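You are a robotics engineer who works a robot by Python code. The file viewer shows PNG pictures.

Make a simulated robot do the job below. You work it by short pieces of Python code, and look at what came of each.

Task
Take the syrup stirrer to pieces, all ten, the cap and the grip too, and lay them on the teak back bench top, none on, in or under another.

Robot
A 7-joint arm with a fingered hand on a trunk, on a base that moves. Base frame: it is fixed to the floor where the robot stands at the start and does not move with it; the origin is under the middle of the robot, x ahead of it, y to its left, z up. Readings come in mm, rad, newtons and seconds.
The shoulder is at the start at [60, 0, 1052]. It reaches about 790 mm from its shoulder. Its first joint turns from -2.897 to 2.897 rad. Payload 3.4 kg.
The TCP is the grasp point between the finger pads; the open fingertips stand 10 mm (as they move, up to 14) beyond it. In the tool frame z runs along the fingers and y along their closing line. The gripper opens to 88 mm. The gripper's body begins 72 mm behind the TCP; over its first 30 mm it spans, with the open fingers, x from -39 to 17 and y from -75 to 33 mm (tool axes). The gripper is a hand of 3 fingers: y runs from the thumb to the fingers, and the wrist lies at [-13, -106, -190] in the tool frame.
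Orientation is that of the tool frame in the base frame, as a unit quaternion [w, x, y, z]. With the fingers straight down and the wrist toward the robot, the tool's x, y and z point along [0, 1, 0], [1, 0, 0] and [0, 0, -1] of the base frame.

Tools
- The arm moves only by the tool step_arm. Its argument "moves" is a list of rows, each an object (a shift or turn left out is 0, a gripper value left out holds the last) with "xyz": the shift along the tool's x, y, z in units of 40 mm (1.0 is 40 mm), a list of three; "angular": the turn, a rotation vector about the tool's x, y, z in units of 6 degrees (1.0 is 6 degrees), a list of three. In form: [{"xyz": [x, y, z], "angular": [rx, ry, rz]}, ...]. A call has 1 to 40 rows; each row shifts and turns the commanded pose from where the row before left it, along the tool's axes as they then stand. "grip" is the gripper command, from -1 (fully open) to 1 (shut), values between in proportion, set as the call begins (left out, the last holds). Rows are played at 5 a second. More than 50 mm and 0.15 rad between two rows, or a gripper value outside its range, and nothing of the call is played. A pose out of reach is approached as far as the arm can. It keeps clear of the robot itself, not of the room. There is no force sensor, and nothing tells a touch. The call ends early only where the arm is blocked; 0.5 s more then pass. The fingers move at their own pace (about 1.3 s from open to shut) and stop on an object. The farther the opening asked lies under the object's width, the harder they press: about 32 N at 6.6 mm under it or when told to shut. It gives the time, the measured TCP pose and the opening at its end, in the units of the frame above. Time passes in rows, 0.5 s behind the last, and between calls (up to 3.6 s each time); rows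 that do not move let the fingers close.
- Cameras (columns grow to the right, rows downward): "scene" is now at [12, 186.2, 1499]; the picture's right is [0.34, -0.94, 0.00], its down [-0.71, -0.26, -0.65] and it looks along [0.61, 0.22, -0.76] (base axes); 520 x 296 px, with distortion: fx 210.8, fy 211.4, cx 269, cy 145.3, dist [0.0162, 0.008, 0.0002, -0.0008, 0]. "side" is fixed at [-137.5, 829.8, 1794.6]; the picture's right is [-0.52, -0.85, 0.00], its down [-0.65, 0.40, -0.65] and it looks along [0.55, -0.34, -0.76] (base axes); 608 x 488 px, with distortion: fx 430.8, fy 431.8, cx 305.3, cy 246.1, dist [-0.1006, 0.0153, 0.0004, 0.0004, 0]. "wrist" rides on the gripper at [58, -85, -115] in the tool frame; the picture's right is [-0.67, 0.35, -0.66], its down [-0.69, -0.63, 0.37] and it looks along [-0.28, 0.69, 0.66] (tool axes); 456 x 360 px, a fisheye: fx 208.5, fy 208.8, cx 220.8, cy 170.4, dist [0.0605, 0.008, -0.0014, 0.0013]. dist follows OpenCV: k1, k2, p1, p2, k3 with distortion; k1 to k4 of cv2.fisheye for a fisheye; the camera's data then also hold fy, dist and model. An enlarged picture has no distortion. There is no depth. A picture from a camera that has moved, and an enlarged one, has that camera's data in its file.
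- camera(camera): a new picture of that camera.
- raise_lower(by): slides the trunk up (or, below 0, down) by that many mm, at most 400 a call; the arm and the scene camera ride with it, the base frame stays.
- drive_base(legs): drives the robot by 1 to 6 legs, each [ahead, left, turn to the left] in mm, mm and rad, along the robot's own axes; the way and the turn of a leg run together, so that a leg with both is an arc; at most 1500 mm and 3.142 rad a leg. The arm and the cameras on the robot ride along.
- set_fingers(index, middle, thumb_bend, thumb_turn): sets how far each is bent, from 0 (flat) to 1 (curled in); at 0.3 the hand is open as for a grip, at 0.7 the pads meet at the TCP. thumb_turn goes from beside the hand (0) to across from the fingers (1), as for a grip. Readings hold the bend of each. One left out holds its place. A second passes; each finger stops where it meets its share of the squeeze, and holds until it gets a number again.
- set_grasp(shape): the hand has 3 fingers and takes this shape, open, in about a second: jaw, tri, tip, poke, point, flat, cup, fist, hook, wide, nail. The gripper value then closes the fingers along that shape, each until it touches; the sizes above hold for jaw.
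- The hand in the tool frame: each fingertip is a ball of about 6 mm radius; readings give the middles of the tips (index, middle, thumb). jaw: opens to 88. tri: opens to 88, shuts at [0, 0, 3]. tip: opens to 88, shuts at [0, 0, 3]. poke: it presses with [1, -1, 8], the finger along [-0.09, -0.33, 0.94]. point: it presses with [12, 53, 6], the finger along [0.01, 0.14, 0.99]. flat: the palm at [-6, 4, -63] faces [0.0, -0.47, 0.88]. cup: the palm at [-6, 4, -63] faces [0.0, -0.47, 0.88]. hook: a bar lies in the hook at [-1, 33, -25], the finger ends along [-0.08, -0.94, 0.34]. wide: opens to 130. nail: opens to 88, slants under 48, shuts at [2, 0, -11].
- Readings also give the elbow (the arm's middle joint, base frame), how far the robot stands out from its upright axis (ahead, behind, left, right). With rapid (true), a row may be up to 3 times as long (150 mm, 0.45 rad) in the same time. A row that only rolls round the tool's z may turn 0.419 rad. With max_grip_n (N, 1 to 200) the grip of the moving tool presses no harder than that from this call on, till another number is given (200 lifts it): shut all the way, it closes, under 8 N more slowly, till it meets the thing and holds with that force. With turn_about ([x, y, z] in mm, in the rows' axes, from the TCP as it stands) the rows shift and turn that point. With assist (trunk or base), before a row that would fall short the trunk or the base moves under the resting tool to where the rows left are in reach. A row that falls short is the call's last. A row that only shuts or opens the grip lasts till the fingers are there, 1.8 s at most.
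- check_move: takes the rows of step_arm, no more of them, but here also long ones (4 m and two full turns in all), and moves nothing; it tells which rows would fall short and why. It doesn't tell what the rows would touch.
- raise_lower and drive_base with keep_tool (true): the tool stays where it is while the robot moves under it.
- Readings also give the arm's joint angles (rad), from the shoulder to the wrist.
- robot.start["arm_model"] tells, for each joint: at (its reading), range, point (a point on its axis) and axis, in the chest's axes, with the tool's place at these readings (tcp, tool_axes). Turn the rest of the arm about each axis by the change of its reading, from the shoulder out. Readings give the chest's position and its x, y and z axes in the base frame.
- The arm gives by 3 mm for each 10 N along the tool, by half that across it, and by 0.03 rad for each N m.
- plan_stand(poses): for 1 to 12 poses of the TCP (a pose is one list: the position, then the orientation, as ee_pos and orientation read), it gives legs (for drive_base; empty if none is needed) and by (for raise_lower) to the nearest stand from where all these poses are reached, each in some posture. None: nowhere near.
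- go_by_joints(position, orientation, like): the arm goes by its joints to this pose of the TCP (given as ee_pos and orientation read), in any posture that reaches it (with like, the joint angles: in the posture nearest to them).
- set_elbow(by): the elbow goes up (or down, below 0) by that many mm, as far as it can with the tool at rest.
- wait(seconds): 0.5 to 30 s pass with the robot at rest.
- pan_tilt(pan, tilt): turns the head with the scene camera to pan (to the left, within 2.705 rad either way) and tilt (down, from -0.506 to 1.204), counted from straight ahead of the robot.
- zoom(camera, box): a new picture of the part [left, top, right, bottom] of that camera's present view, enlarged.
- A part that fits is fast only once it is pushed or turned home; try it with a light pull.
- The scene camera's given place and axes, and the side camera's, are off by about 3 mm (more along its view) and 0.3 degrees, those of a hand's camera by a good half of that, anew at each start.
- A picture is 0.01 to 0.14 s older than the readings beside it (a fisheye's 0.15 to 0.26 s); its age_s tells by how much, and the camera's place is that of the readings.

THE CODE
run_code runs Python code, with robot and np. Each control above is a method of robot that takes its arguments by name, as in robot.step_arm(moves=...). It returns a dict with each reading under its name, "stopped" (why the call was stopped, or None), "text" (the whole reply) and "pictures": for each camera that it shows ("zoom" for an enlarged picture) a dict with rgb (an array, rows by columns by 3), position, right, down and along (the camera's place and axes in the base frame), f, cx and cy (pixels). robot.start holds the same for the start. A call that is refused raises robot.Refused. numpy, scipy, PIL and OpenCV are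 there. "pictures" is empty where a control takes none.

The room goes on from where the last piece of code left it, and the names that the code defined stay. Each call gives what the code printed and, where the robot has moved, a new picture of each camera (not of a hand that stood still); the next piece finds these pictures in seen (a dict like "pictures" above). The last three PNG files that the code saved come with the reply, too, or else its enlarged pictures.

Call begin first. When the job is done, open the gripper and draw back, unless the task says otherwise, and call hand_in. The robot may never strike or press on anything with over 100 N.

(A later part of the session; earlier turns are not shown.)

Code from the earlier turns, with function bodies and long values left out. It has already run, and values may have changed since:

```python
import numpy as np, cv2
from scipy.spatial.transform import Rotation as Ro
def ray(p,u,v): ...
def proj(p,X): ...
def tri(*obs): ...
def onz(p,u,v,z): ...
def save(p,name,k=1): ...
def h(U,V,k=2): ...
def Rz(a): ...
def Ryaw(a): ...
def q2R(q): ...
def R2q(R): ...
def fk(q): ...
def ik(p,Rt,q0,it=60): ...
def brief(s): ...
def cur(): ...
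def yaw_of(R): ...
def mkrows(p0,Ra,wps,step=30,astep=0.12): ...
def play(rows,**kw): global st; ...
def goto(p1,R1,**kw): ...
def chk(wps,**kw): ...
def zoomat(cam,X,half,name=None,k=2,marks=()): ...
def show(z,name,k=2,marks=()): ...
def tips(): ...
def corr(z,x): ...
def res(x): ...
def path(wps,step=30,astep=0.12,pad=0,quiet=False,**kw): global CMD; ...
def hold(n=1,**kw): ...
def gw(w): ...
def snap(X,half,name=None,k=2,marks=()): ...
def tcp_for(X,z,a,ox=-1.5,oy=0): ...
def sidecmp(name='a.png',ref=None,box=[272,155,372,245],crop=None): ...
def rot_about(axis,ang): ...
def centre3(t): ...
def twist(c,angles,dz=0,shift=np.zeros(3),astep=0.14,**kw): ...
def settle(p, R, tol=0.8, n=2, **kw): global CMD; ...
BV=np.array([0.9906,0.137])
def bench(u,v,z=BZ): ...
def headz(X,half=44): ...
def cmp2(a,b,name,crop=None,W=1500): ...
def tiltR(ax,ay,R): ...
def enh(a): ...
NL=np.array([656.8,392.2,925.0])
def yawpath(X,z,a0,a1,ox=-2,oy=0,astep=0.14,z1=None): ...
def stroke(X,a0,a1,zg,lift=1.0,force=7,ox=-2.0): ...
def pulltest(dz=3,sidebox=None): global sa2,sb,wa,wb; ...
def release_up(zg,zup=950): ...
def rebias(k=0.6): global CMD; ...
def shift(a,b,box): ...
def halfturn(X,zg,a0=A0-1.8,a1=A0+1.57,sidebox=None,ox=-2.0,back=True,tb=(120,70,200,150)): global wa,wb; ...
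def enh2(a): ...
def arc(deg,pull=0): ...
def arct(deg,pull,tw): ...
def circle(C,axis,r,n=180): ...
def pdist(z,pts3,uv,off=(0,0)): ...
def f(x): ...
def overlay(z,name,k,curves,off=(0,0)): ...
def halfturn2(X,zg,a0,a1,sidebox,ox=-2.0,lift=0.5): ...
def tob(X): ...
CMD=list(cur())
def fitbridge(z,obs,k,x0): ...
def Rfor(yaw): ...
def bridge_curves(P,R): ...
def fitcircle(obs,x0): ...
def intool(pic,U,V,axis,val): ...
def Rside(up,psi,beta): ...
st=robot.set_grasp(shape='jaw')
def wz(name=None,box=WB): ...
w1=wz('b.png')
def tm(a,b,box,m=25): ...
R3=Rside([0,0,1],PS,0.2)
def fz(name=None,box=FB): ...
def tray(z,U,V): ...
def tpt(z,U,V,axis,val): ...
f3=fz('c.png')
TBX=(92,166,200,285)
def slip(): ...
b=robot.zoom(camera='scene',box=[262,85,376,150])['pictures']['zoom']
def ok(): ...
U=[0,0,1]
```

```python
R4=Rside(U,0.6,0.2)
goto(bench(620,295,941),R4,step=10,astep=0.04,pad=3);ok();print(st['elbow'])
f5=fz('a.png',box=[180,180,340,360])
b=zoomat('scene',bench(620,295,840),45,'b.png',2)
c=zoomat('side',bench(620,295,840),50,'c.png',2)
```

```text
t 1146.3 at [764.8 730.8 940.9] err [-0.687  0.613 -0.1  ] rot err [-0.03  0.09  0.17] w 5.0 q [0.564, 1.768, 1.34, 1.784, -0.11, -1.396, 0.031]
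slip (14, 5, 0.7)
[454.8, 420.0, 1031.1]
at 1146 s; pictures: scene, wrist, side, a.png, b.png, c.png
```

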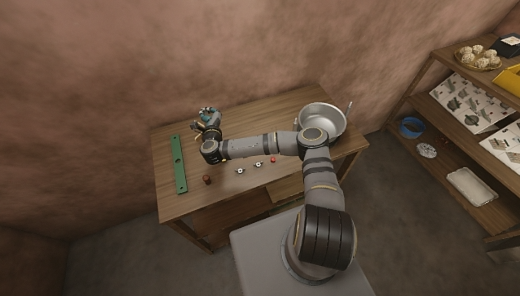

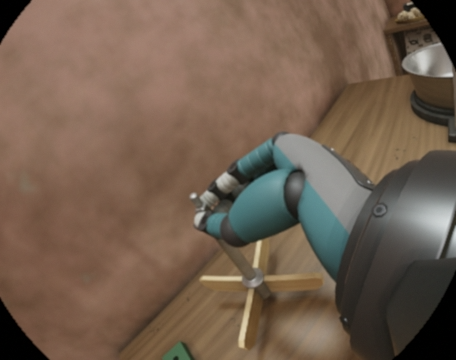

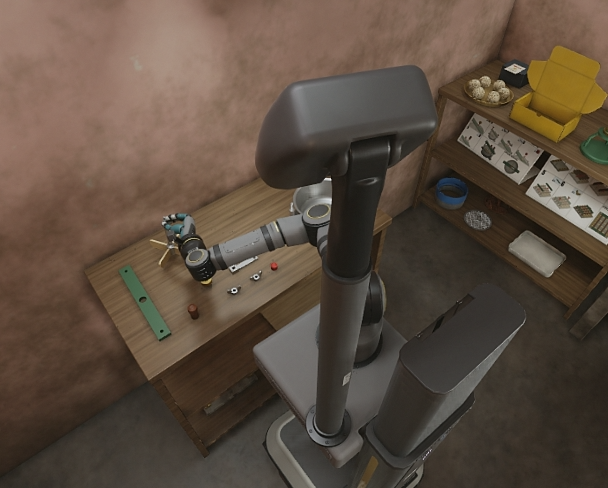

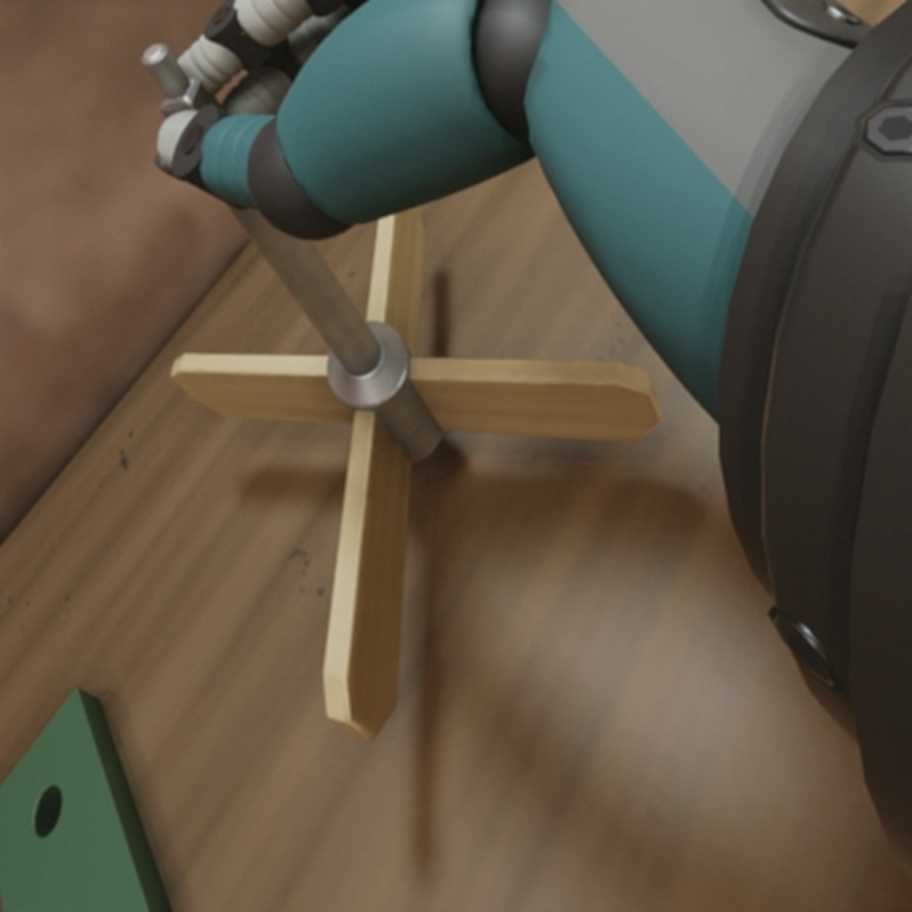

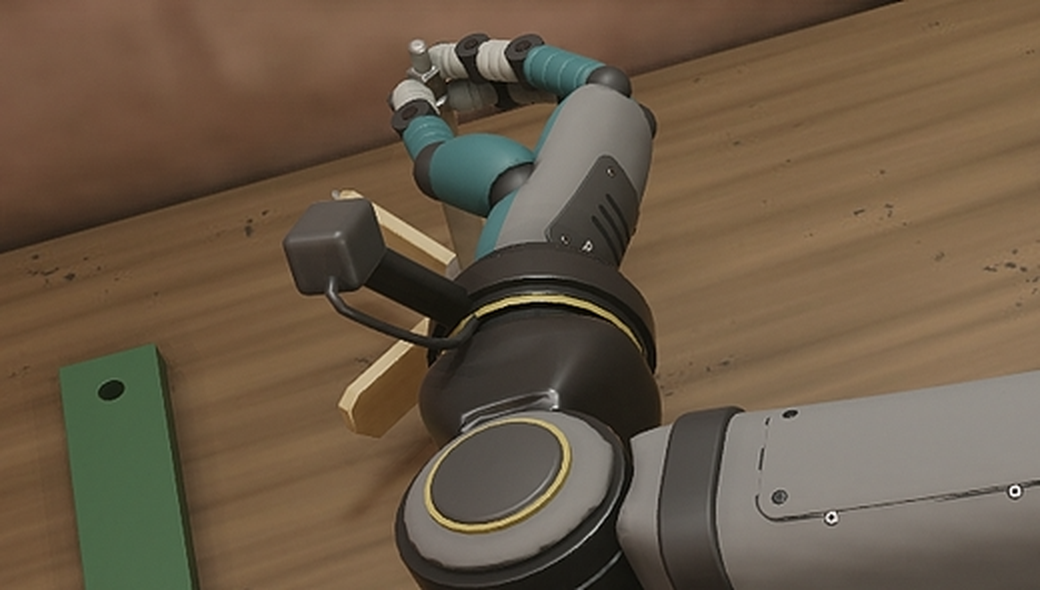

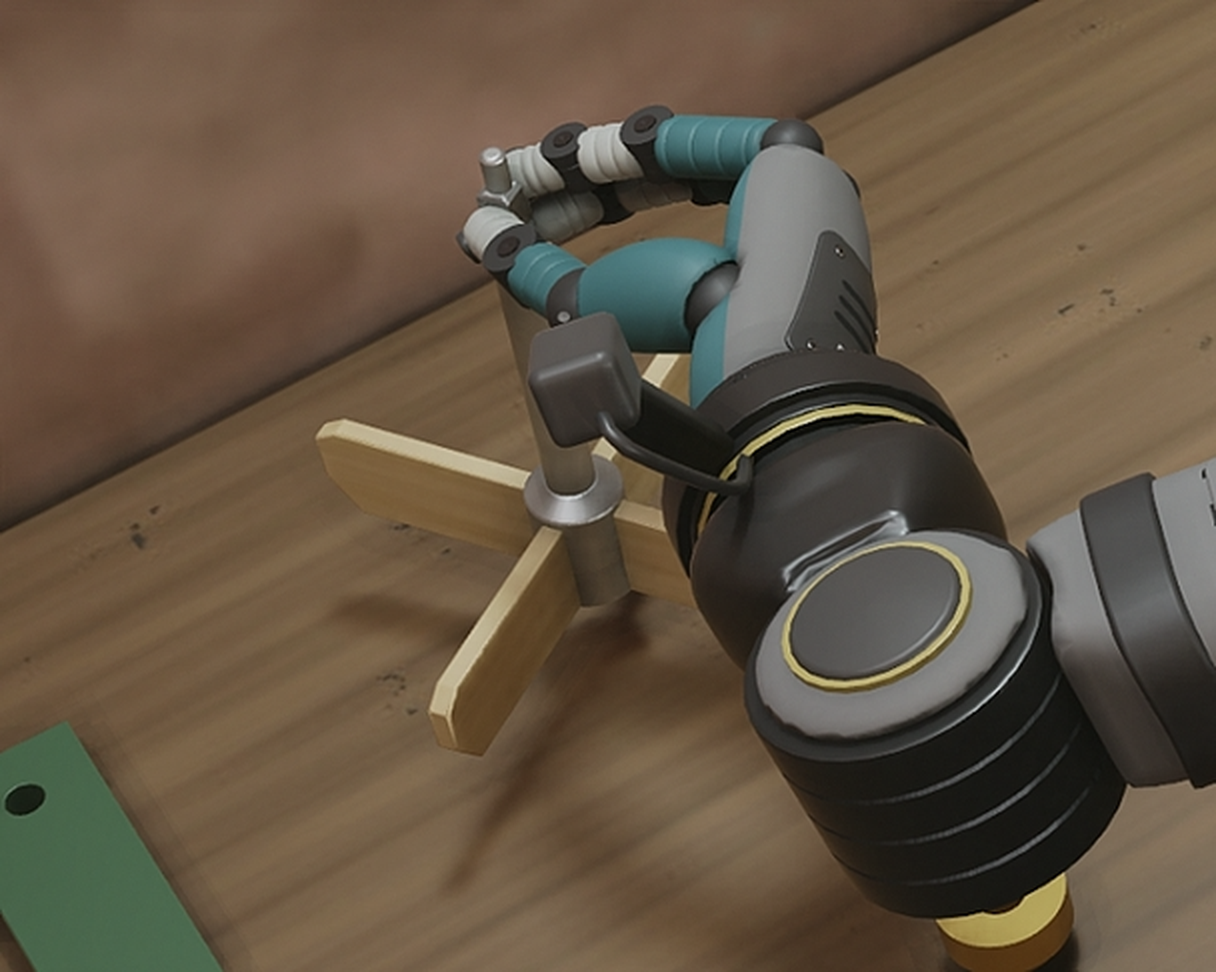

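```python
Tt=tpt(f5,154,52,1,-2.0);o,dd=tray(f5,360,355)
bb=dd@(o-Tt);cc=(o-Tt)@(o-Tt)-117.5**2
for s in (-bb-np.sqrt(bb*bb-cc),-bb+np.sqrt(bb*bb-cc)):
    Cc=o+s*dd;ax=R4@(Tt-Cc)/117.5;print(Tt,Cc,ax,np.degrees(np.arccos(ax[2])))
# the side view as a check
for nm,(u,v) in dict(top=(492,154),col=(573,480)).items():
    print(nm,ray(c,*h(u,v)))
p,R=cur()
print(proj(c,p+R@Tt)[0]*2,proj(c,p+R@Cc)[0]*2)
```

```text
[18.586 -2.    -2.399] [ 36.733 -72.681 -94.492] [ 0.948 -0.08  -0.307] 107.88288086501005
[18.586 -2.    -2.399] [-92.992  -3.043  34.417] [-0.093 -0.074  0.993] 6.820689949746406
top (array([-137.5,  829.8, 1794.6]), array([ 0.731, -0.08 , -0.678]))
col (array([-137.5,  829.8, 1794.6]), array([ 0.688, -0.07 , -0.722]))
[477.935 152.282] [549.225 469.238]
at 1146 s; pictures: none, as the robot has not moved
```

```python
axr=np.cross(ax,[0,0,1]);R5=Ro.from_rotvec(axr*0.85).as_matrix()@R4
goto(bench(620,298,934),R5,step=4,astep=0.025,pad=1);ok()
goto(bench(620,298,923),R5,step=3,pad=3);ok()
f6=fz('a.png',box=[180,180,340,360])
c=zoomat('side',bench(620,295,820),40,'c.png',2)
```

```text
t 1148.0 at [767.9 730.5 936.8] err [-0.559 -0.098  2.8  ] rot err [-0.15  0.06 -0.12] w 4.9 q [0.555, 1.766, 1.374, 1.768, -0.017, -1.389, -0.079]
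slip (18, 4, 0.68)
t 1149.4 at [767.4 730.  923.9] err [-1.059 -0.598  0.9  ] rot err [-0.15  0.06 -0.12] w 4.9 q [0.553, 1.778, 1.351, 1.756, -0.038, -1.382, -0.058]
slip (17, 4, 0.69)
at 1149 s; pictures: scene, wrist, side, a.png, c.png
```

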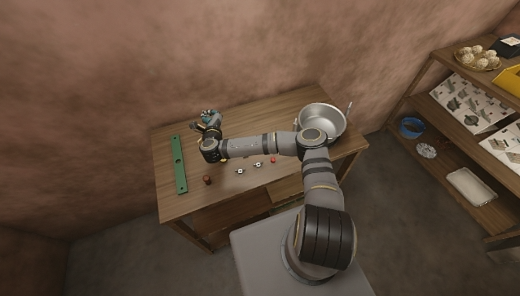

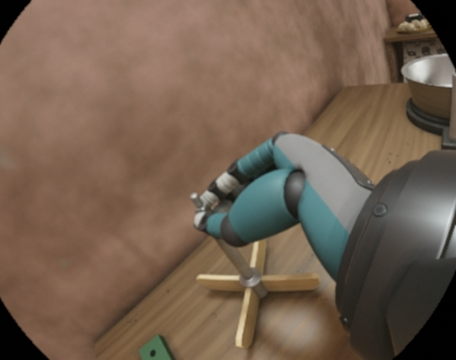

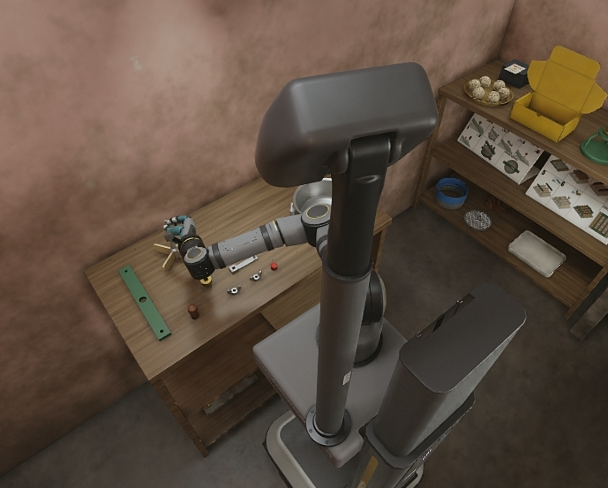

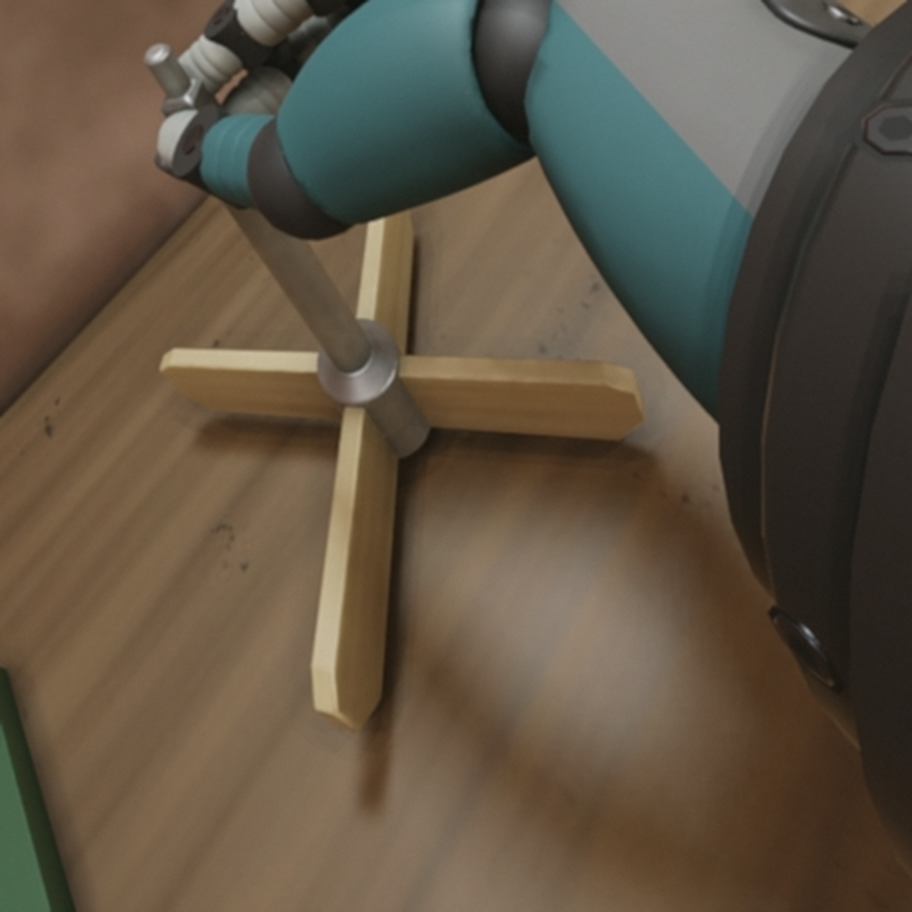

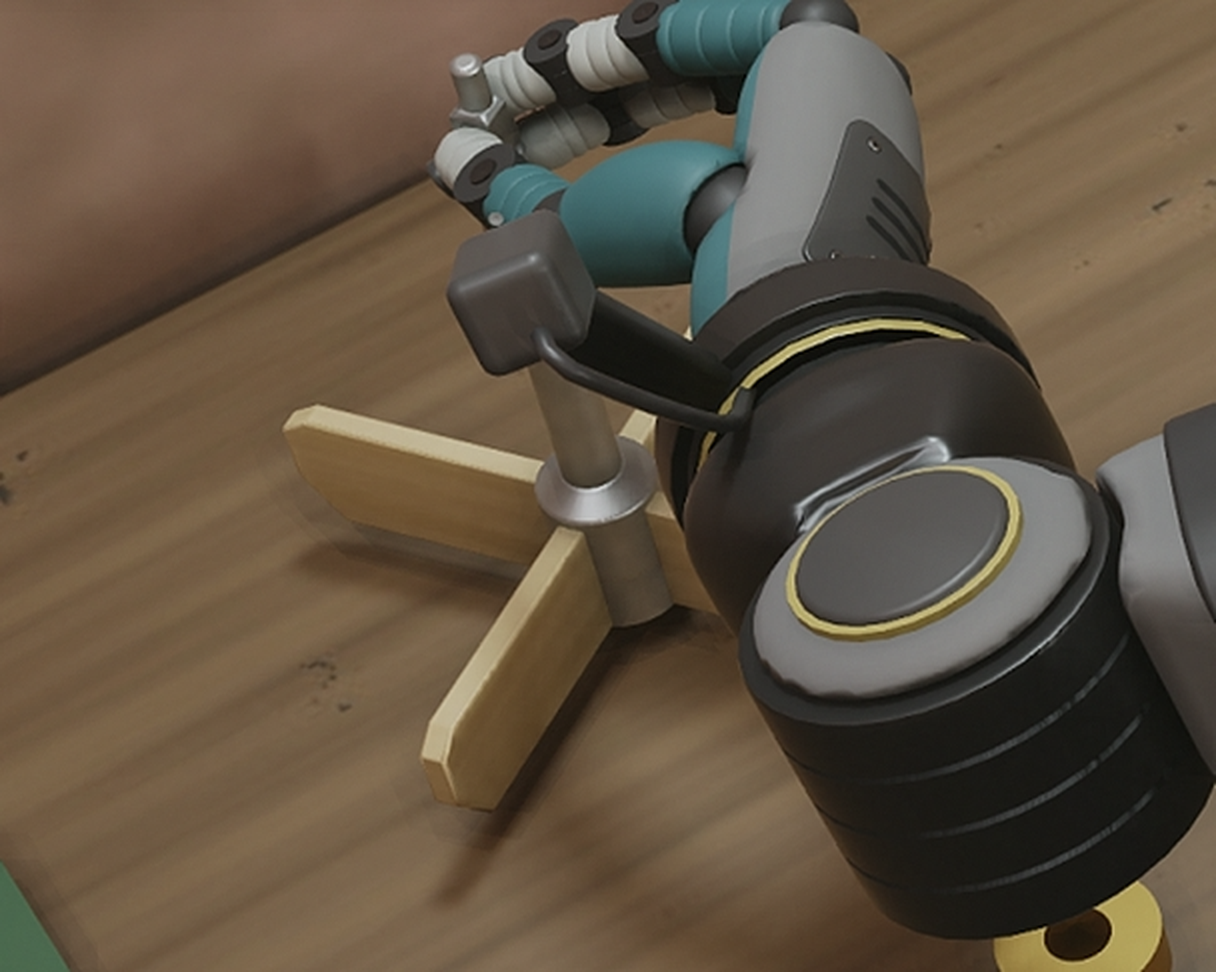

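```python
f7=fz();TB2=(110,166,210,285)
for i in range(5):
    goto(CMD[0]+np.array([0,0,-2.]),R5,step=2,pad=2)
    r=tm(f7,fz(),TB2,40);print(r)
    if r[1]<-4 or abs(r[0])>6: break
f6=fz('a.png',box=[180,180,340,360])
c=zoomat('side',bench(620,295,820),40,'c.png',2)
```

```text
t 1150.1 at [768.  731.1 921.4] err [-0.459  0.502  0.4  ] rot err [-0.15  0.06 -0.12] w 4.9 q [0.552, 1.78, 1.347, 1.751, -0.04, -1.381, -0.054]
(1, 0, 1.0)
t 1150.8 at [767.5 731.1 919. ] err [-0.959  0.502  0.   ] rot err [-0.15  0.06 -0.12] w 4.9 q [0.548, 1.784, 1.344, 1.745, -0.044, -1.381, -0.051]
(0, 0, 1.0)
t 1151.5 at [768.2 731.2 917.5] err [-0.259  0.602  0.5  ] rot err [-0.15  0.06 -0.12] w 4.9 q [0.545, 1.787, 1.339, 1.742, -0.047, -1.379, -0.045]
(0, 0, 1.0)
t 1152.3 at [768.6 730.3 915.1] err [ 0.141 -0.298  0.1  ] rot err [-0.15  0.06 -0.12] w 4.9 q [0.546, 1.787, 1.337, 1.738, -0.051, -1.375, -0.042]
(1, 0, 0.99)
t 1153.0 at [768.5 730.  913.9] err [ 0.041 -0.598  0.9  ] rot err [-0.22  0.04 -0.03] w 5.0 q [0.546, 1.789, 1.332, 1.737, -0.054, -1.374, -0.038]
(-3, -1, 0.97)
at 1153 s; pictures: scene, wrist, side, a.png, c.png
```

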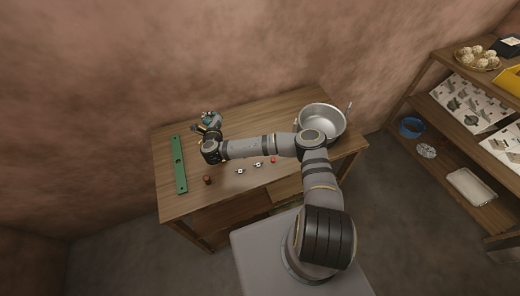

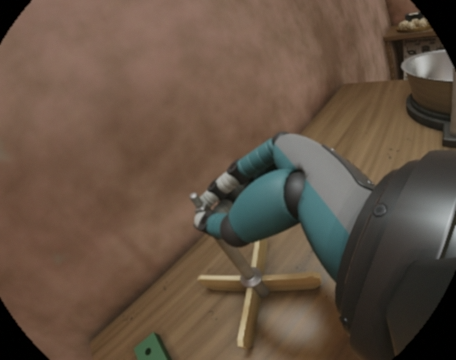

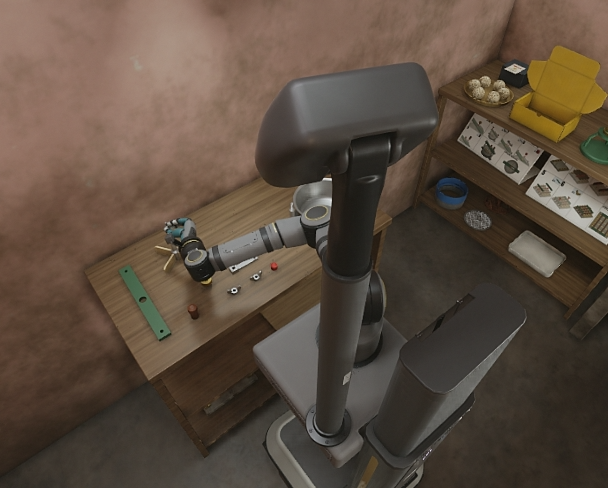

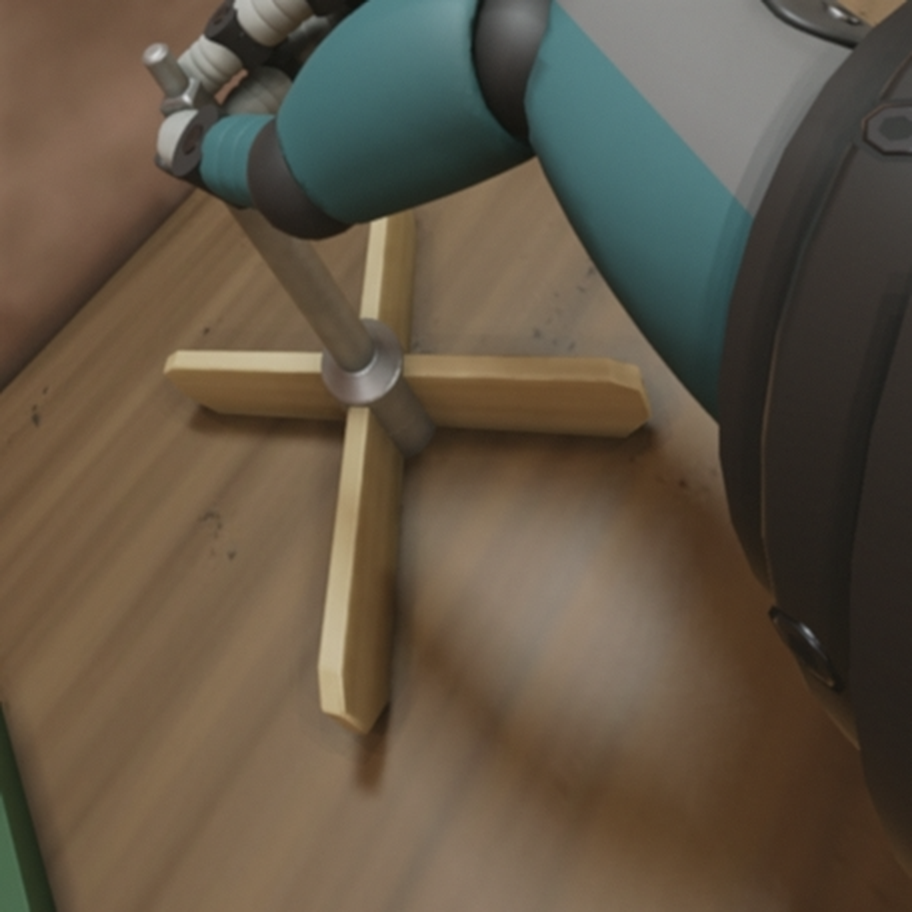

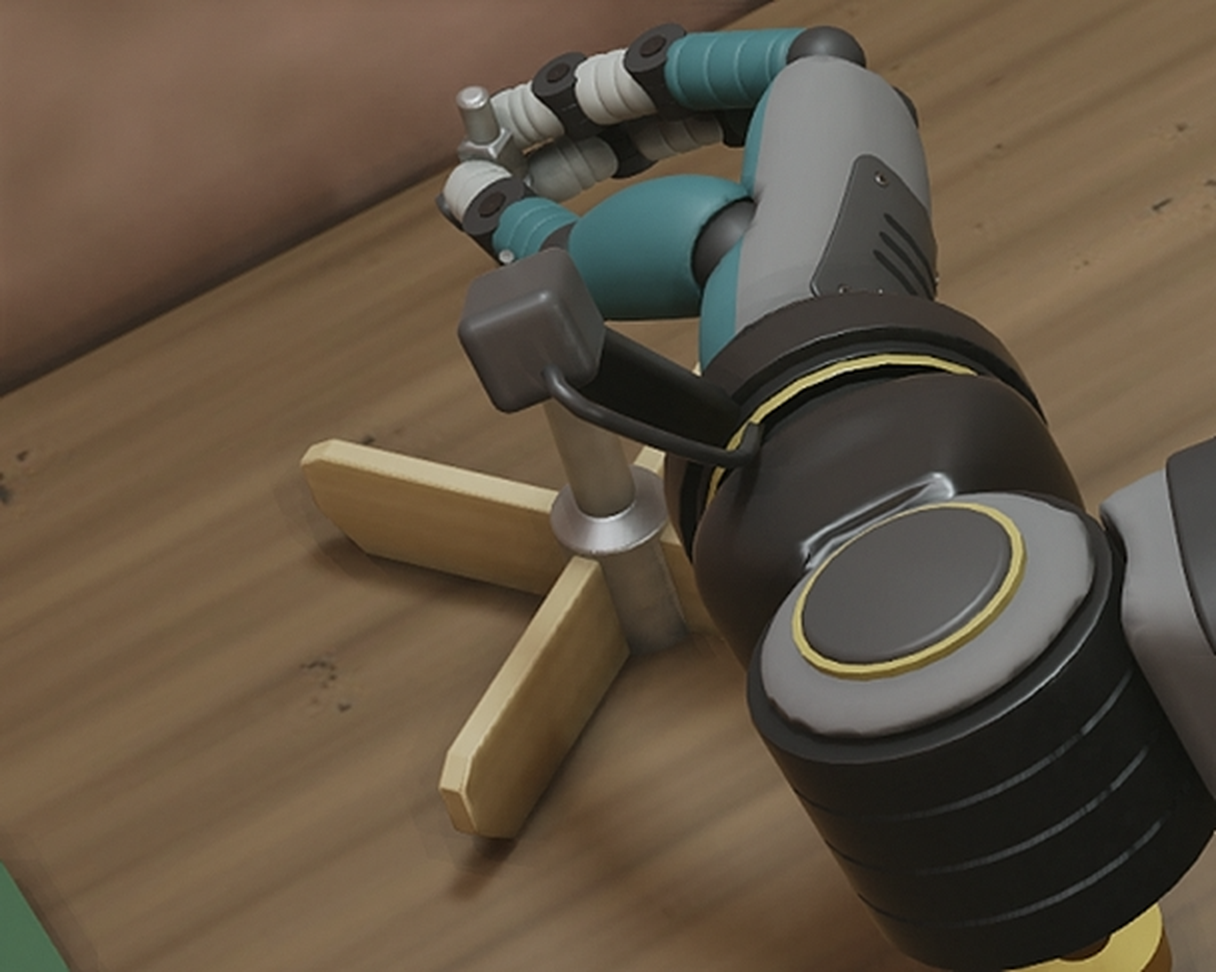

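```python
hold(5,grip=gw(46),max_grip_n=6)
goto(CMD[0]-55*R5[:,2],R5,step=10,pad=1)
goto(CMD[0]+np.array([0,0,110.]),R5,step=25,pad=2)
c=zoomat('side',bench(620,295,840),50,'c.png',2)
print(st['elbow'])
```

```text
t 1155.4 at [768.4 730.2 913.4] err [-0.059 -0.398  0.4  ] w 46.0 tips [[5.1, 29.8, 3.0], [-8.8, 29.2, 2.8], [0.0, -30.7, 2.1]] None
t 1157.1 at [724.1 701.5 932.8] err [-0.944  0.479  3.512] rot err [-0.15  0.06 -0.12] w 46.0 q [0.712, 1.759, 1.307, 2.007, -0.059, -1.478, -0.056]
t 1158.7 at [ 724.4  700.8 1041.7] err [-0.644 -0.221  2.412] rot err [-0.15  0.06 -0.12] w 46.0 q [0.728, 1.632, 1.573, 2.086, 0.187, -1.534, -0.234]
[447.0, 377.1, 1077.0]
at 1159 s; pictures: scene, wrist, side, c.png
```

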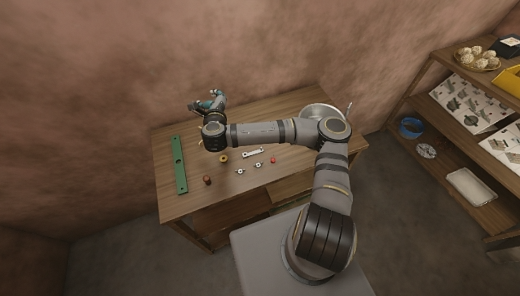

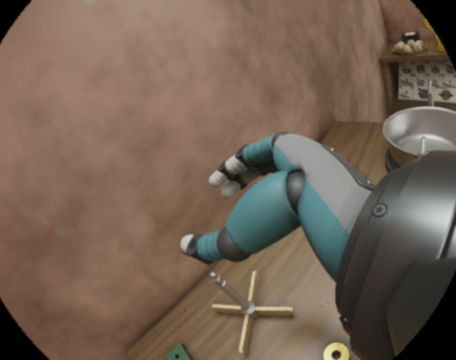

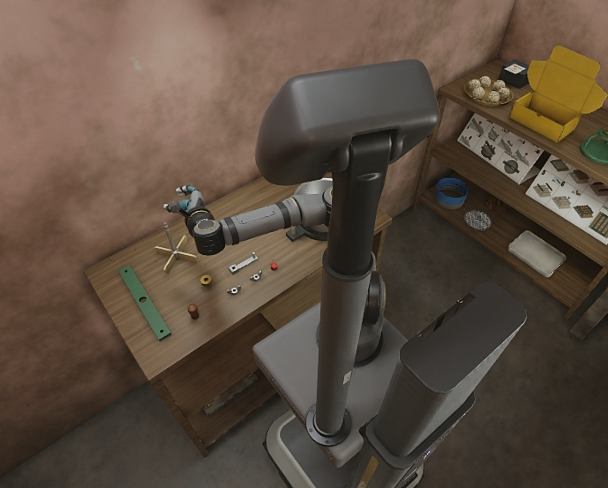

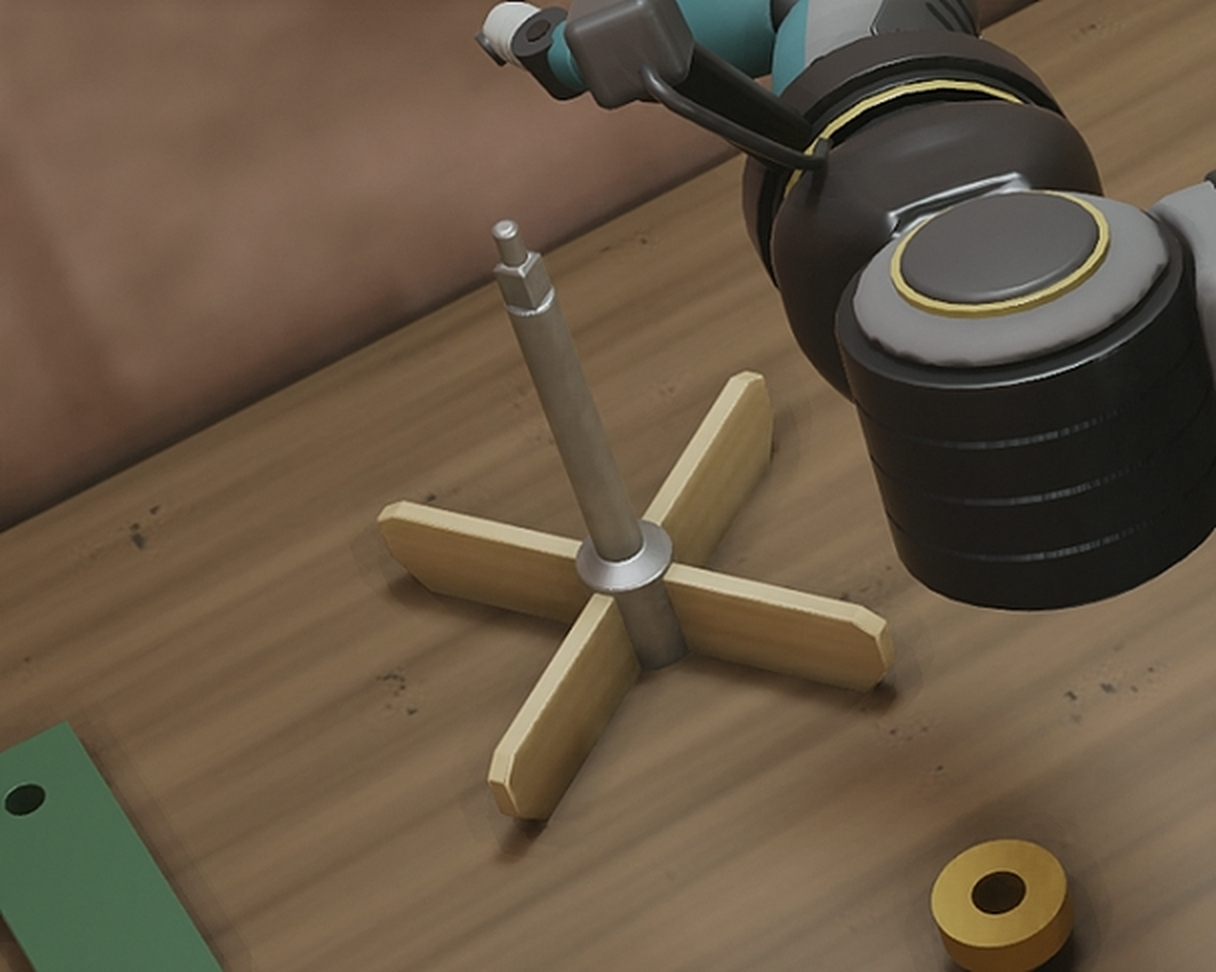

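```python
wps=[(bench(450,220,1090),Rside(U,0.3,0.5)),(bench(260,170,1080),Ryaw(-0.3))]
chk(wps)
path(wps,step=25,astep=0.1,pad=2)
print(st['elbow'],st['stopped'])
```

```text
every row is in reach
fingertips at the last pose, as now bent (base frame): [[721.0, 352.0, 1075.0], [716.0, 339.0, 1075.0], [663.0, 365.0, 1076.0]]
t 1164.3 at [ 690.3  356.6 1081.4] err [-0.682  0.154  1.4  ] rot err [ 0.28  0.2  -0.22] w 46.0 q [1.374, 1.389, 1.977, 1.677, 1.37, -1.471, -2.414]
[319.0, 266.2, 1149.7] None
at 1164 s; pictures: scene, wrist, side
```

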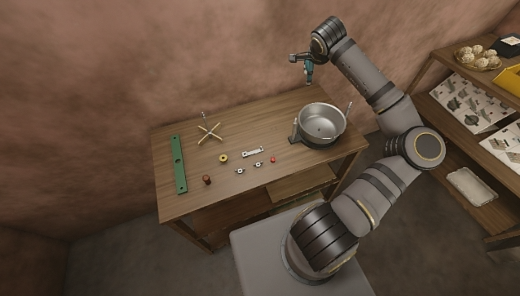

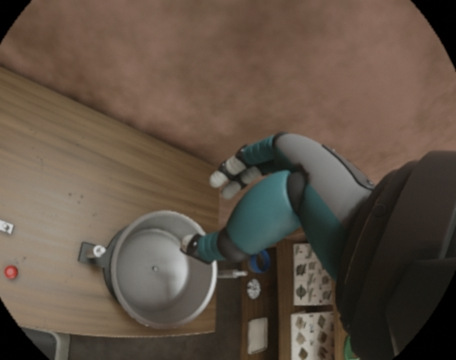

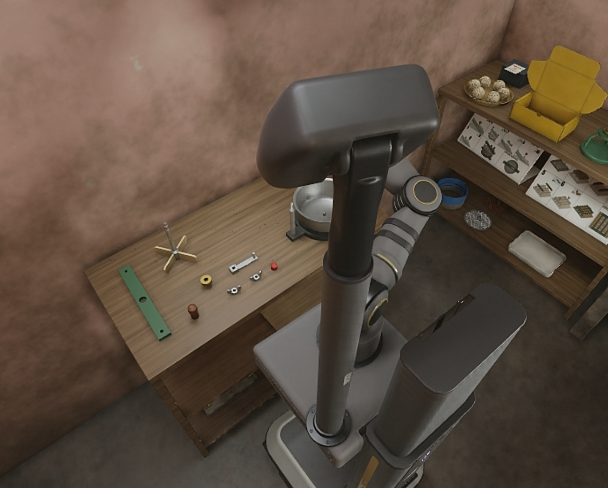

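```python
b=robot.zoom(camera='scene',box=[284,96,360,152])['pictures']['zoom'];save(b,'a.png',2)
w=snap(np.array([671,268,830.]),72,'b.png',2)
c=robot.zoom(camera='side',box=[278,176,352,246])['pictures']['zoom'];save(c,'c.png',2)
print(st["joints allow a turn about the tool's z of"])
```

```text
[1.745, -0.349]
at 1164 s; pictures: a.png, b.png, c.png
```

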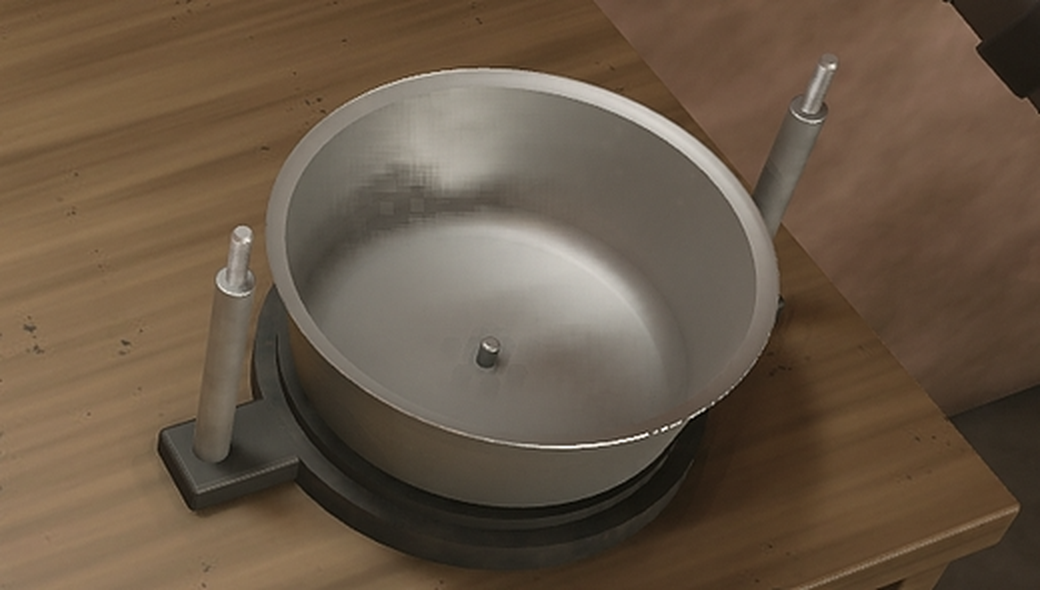

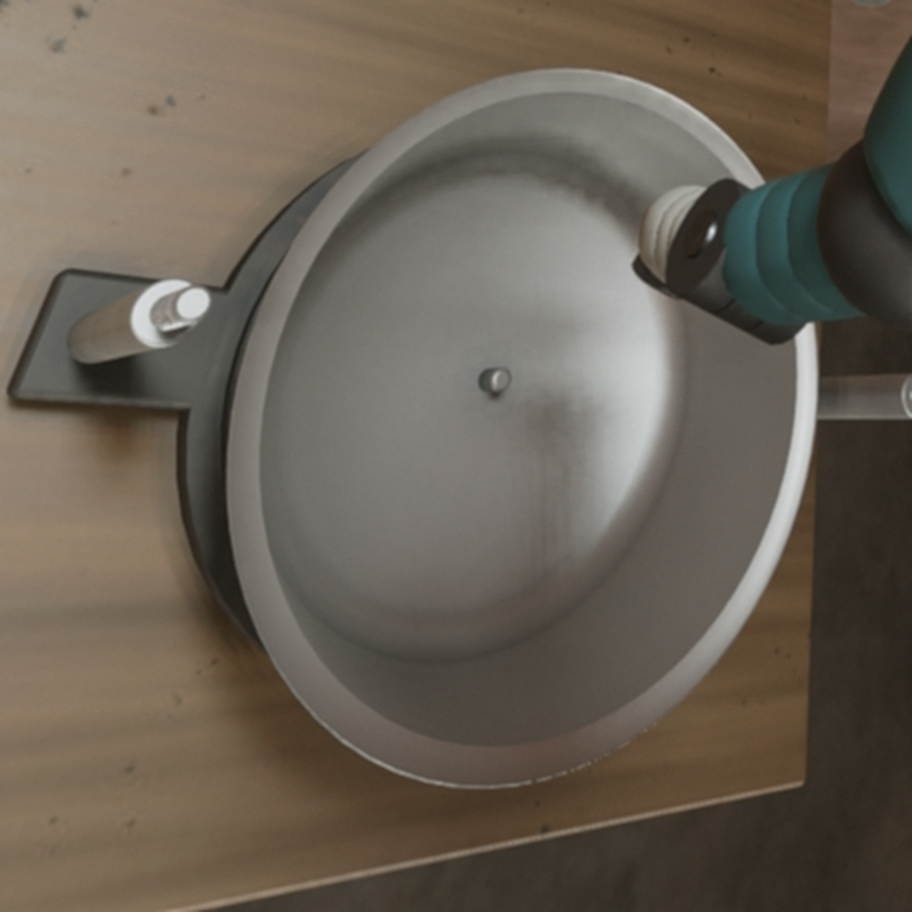

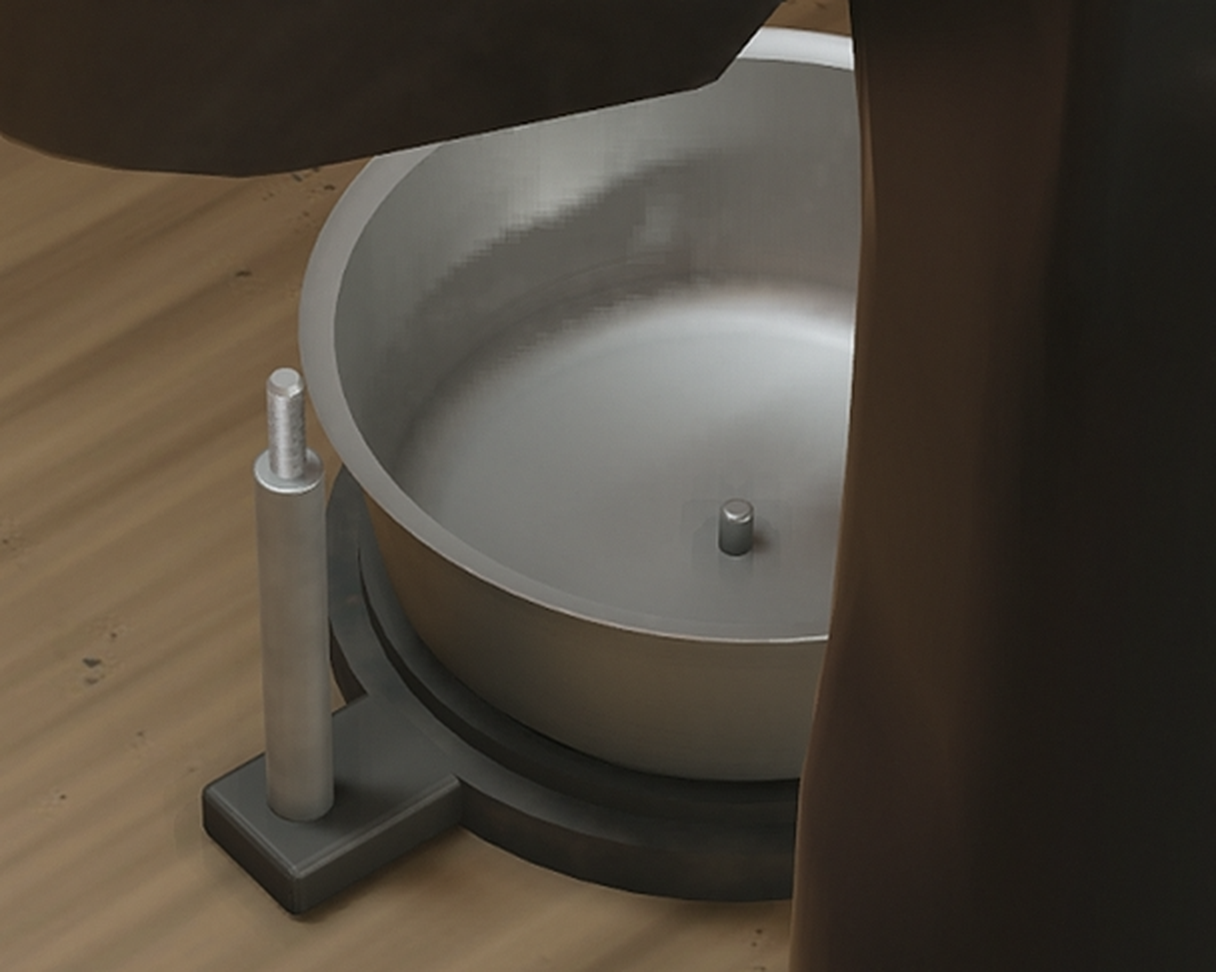

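```python
for nm,z,(u,v),x in [('idx DIP',f3,(543,225),12.5),('idx DIP',w1,(205,372),12.5),('idx PIP',w1,(327,270),13),('idx MCP',w1,(600,115),8),('thumb IP',f3,(418,745),7.5),('thumb IP',w1,(208,470),7.5),('thumb MP',w1,(340,545),0),('thumb CMC',w1,(690,390),0),('thumb tip',w1,(195,475),0),('idx tip',w1,(178,432),5)]:
    print(nm,tpt(z,u,v,0,x))
for nm,z,(u,v),x in [('idx DIP',f5,(226,20),12.5),('thumb IP',f5,(192,150),7.5),('thumb MP',f5,(305,170),0),('thumb CMC',f5,(530,50),0)]:
    print(nm,tpt(z,u,v,0,x))
```

```text
idx DIP [12.5   11.622 -7.821]
idx DIP [12.5    5.009 -6.593]
idx PIP [ 13.     15.35  -26.993]
idx MCP [  8.     29.589 -63.686]
thumb IP [  7.5   -17.726 -11.93 ]
thumb IP [  7.5   -10.26  -11.548]
thumb MP [  0.    -21.487 -33.689]
thumb CMC [  0.    -14.217 -74.438]
thumb tip [0.    0.703 7.052]
idx tip [5.    5.647 8.92 ]
idx DIP [ 12.5     8.869 -12.289]
thumb IP [  7.5   -21.11  -15.283]
thumb MP [  0.    -24.652 -37.81 ]
thumb CMC [  0.    -13.596 -74.518]
at 1164 s; pictures: none, as the robot has not moved
```

```python
def Rb(a,t):
    y0=np.array([np.cos(a),np.sin(a),0]);Zw=np.array([0,0,1.])
    z=np.sin(t)*y0-np.cos(t)*Zw;y=np.cos(t)*y0+np.sin(t)*Zw
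    return np.column_stack([np.cross(y,z),y,z])
BC=np.array([671.5,268,0]);TB=np.radians(32)
def bpose(C,a,z,r=87): return np.array([C[0]-r*np.cos(a),C[1]-r*np.sin(a),z])
print(np.degrees(np.arctan2(BV[1],BV[0])),tob(np.array([671.5,268,781])),tob(NL if len(NL)==3 else np.r_[NL,781]))
for a in (-0.1,):
    R_=Rb(a,TB)
    w=[(bpose(BC,a,980,110),R_),(bpose(BC,a,900,100),R_),(bpose(BC,a,839),R_),(bpose(BC,a,875),R_),(bpose(bench(185,285),a,875),R_),(bpose(bench(385,300),a+0.15,875),Rb(a+0.15,TB)),(bpose(bench(385,300),a+0.15,822),Rb(a+0.15,TB))]
    chk(w)
    for p_,R_ in w: print(p_,'wrist',p_+R_@np.array([-13,-106,-190.]),tob(p_+R_@np.array([-13,-106,-190.])))
```

```text
7.874058884832696 [175.069 138.594 781.   ] [300.116 141.047 925.   ]
every row is in reach
fingertips at the last pose, as now bent (base frame): [[742.0, 499.0, 834.0], [743.0, 485.0, 834.0], [692.0, 491.0, 804.0]]
[562.05  278.982 980.   ] wrist [ 371.126  285.073 1084.958] [ 233.133 -156.618 1084.958]
[572.    277.983 900.   ] wrist [ 381.076  284.074 1004.958] [ 230.781 -146.898 1004.958]
[584.935 276.686 839.   ] wrist [394.011 282.776 943.958] [ 227.723 -134.262  943.958]
[584.935 276.686 875.   ] wrist [394.011 282.776 979.958] [ 227.723 -134.262  979.958]
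[728.611 306.592 875.   ] wrist [537.687 312.682 979.958] [237.664  12.16  979.958]
[715.744 493.733 875.   ] wrist [526.054 471.224 979.958] [396.309  22.357 979.958]
[715.744 493.733 822.   ] wrist [526.054 471.224 926.958] [396.309  22.357 926.958]
at 1164 s; pictures: scene, wrist, side
```

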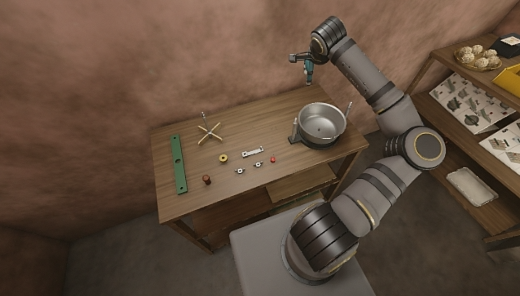

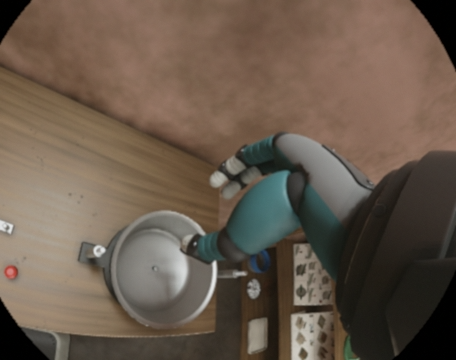

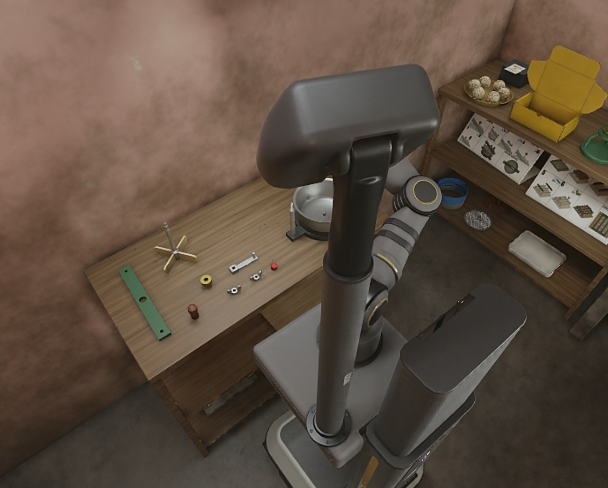

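```python
AB=-0.05;RB=Rb(AB,TB)
w=[(bpose(BC,AB,1010,110),RB),(bpose(BC,AB,900,100),RB),(bpose(BC,AB,839),RB),(bpose(BC,AB,970),RB),(bpose(bench(220,285),AB,970),RB),(bpose(bench(400,300),0.15,970),Rb(0.15,TB)),(bpose(bench(400,300),0.15,818),Rb(0.15,TB))]
chk(w)
hold(1,grip=gw(42),max_grip_n=10)
path(w[:1],step=20,astep=0.07,pad=1);print(st['elbow'])
path(w[1:2],step=15,pad=3);print(st['elbow'])
w1=snap(np.array([620,268,850.]),110,None)
overlay(w1,'a.png',2,[circle(np.array([671.5,268,867]),[0,0,1],99),circle(np.array([671.5,268,862]),[0,0,1],92.5)])
b=robot.zoom(camera='scene',box=[272,92,386,166])['pictures']['zoom'];save(b,'b.png',2)
```

```text
every row is in reach
fingertips at the last pose, as now bent (base frame): [[740.0, 507.0, 830.0], [742.0, 494.0, 830.0], [691.0, 495.0, 799.0]]
t 1165.1 at [ 690.3  356.7 1081.4] err [-0.682  0.254  1.4  ] w 41.6 tips [[4.5, 27.1, 2.3], [-8.4, 25.9, 2.8], [0.4, -26.8, 1.5]] None
t 1167.8 at [ 559.3  273.6 1009.4] err [-2.337  0.102 -0.6  ] rot err [-0.07  0.06 -0.11] w 41.5 q [2.403, 1.768, 1.717, 2.374, 1.365, -0.621, -2.964]
[67.8, 288.4, 1046.2]
t 1170.0 at [570.3 272.5 900.5] err [-1.325 -0.498  0.5  ] rot err [ 0.08  0.05 -0.06] w 41.5 q [2.354, 1.557, 1.325, 2.316, 0.826, -0.218, -2.519]
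[73.4, 279.6, 1072.5]
at 1170 s; pictures: scene, wrist, side, a.png, b.png
```

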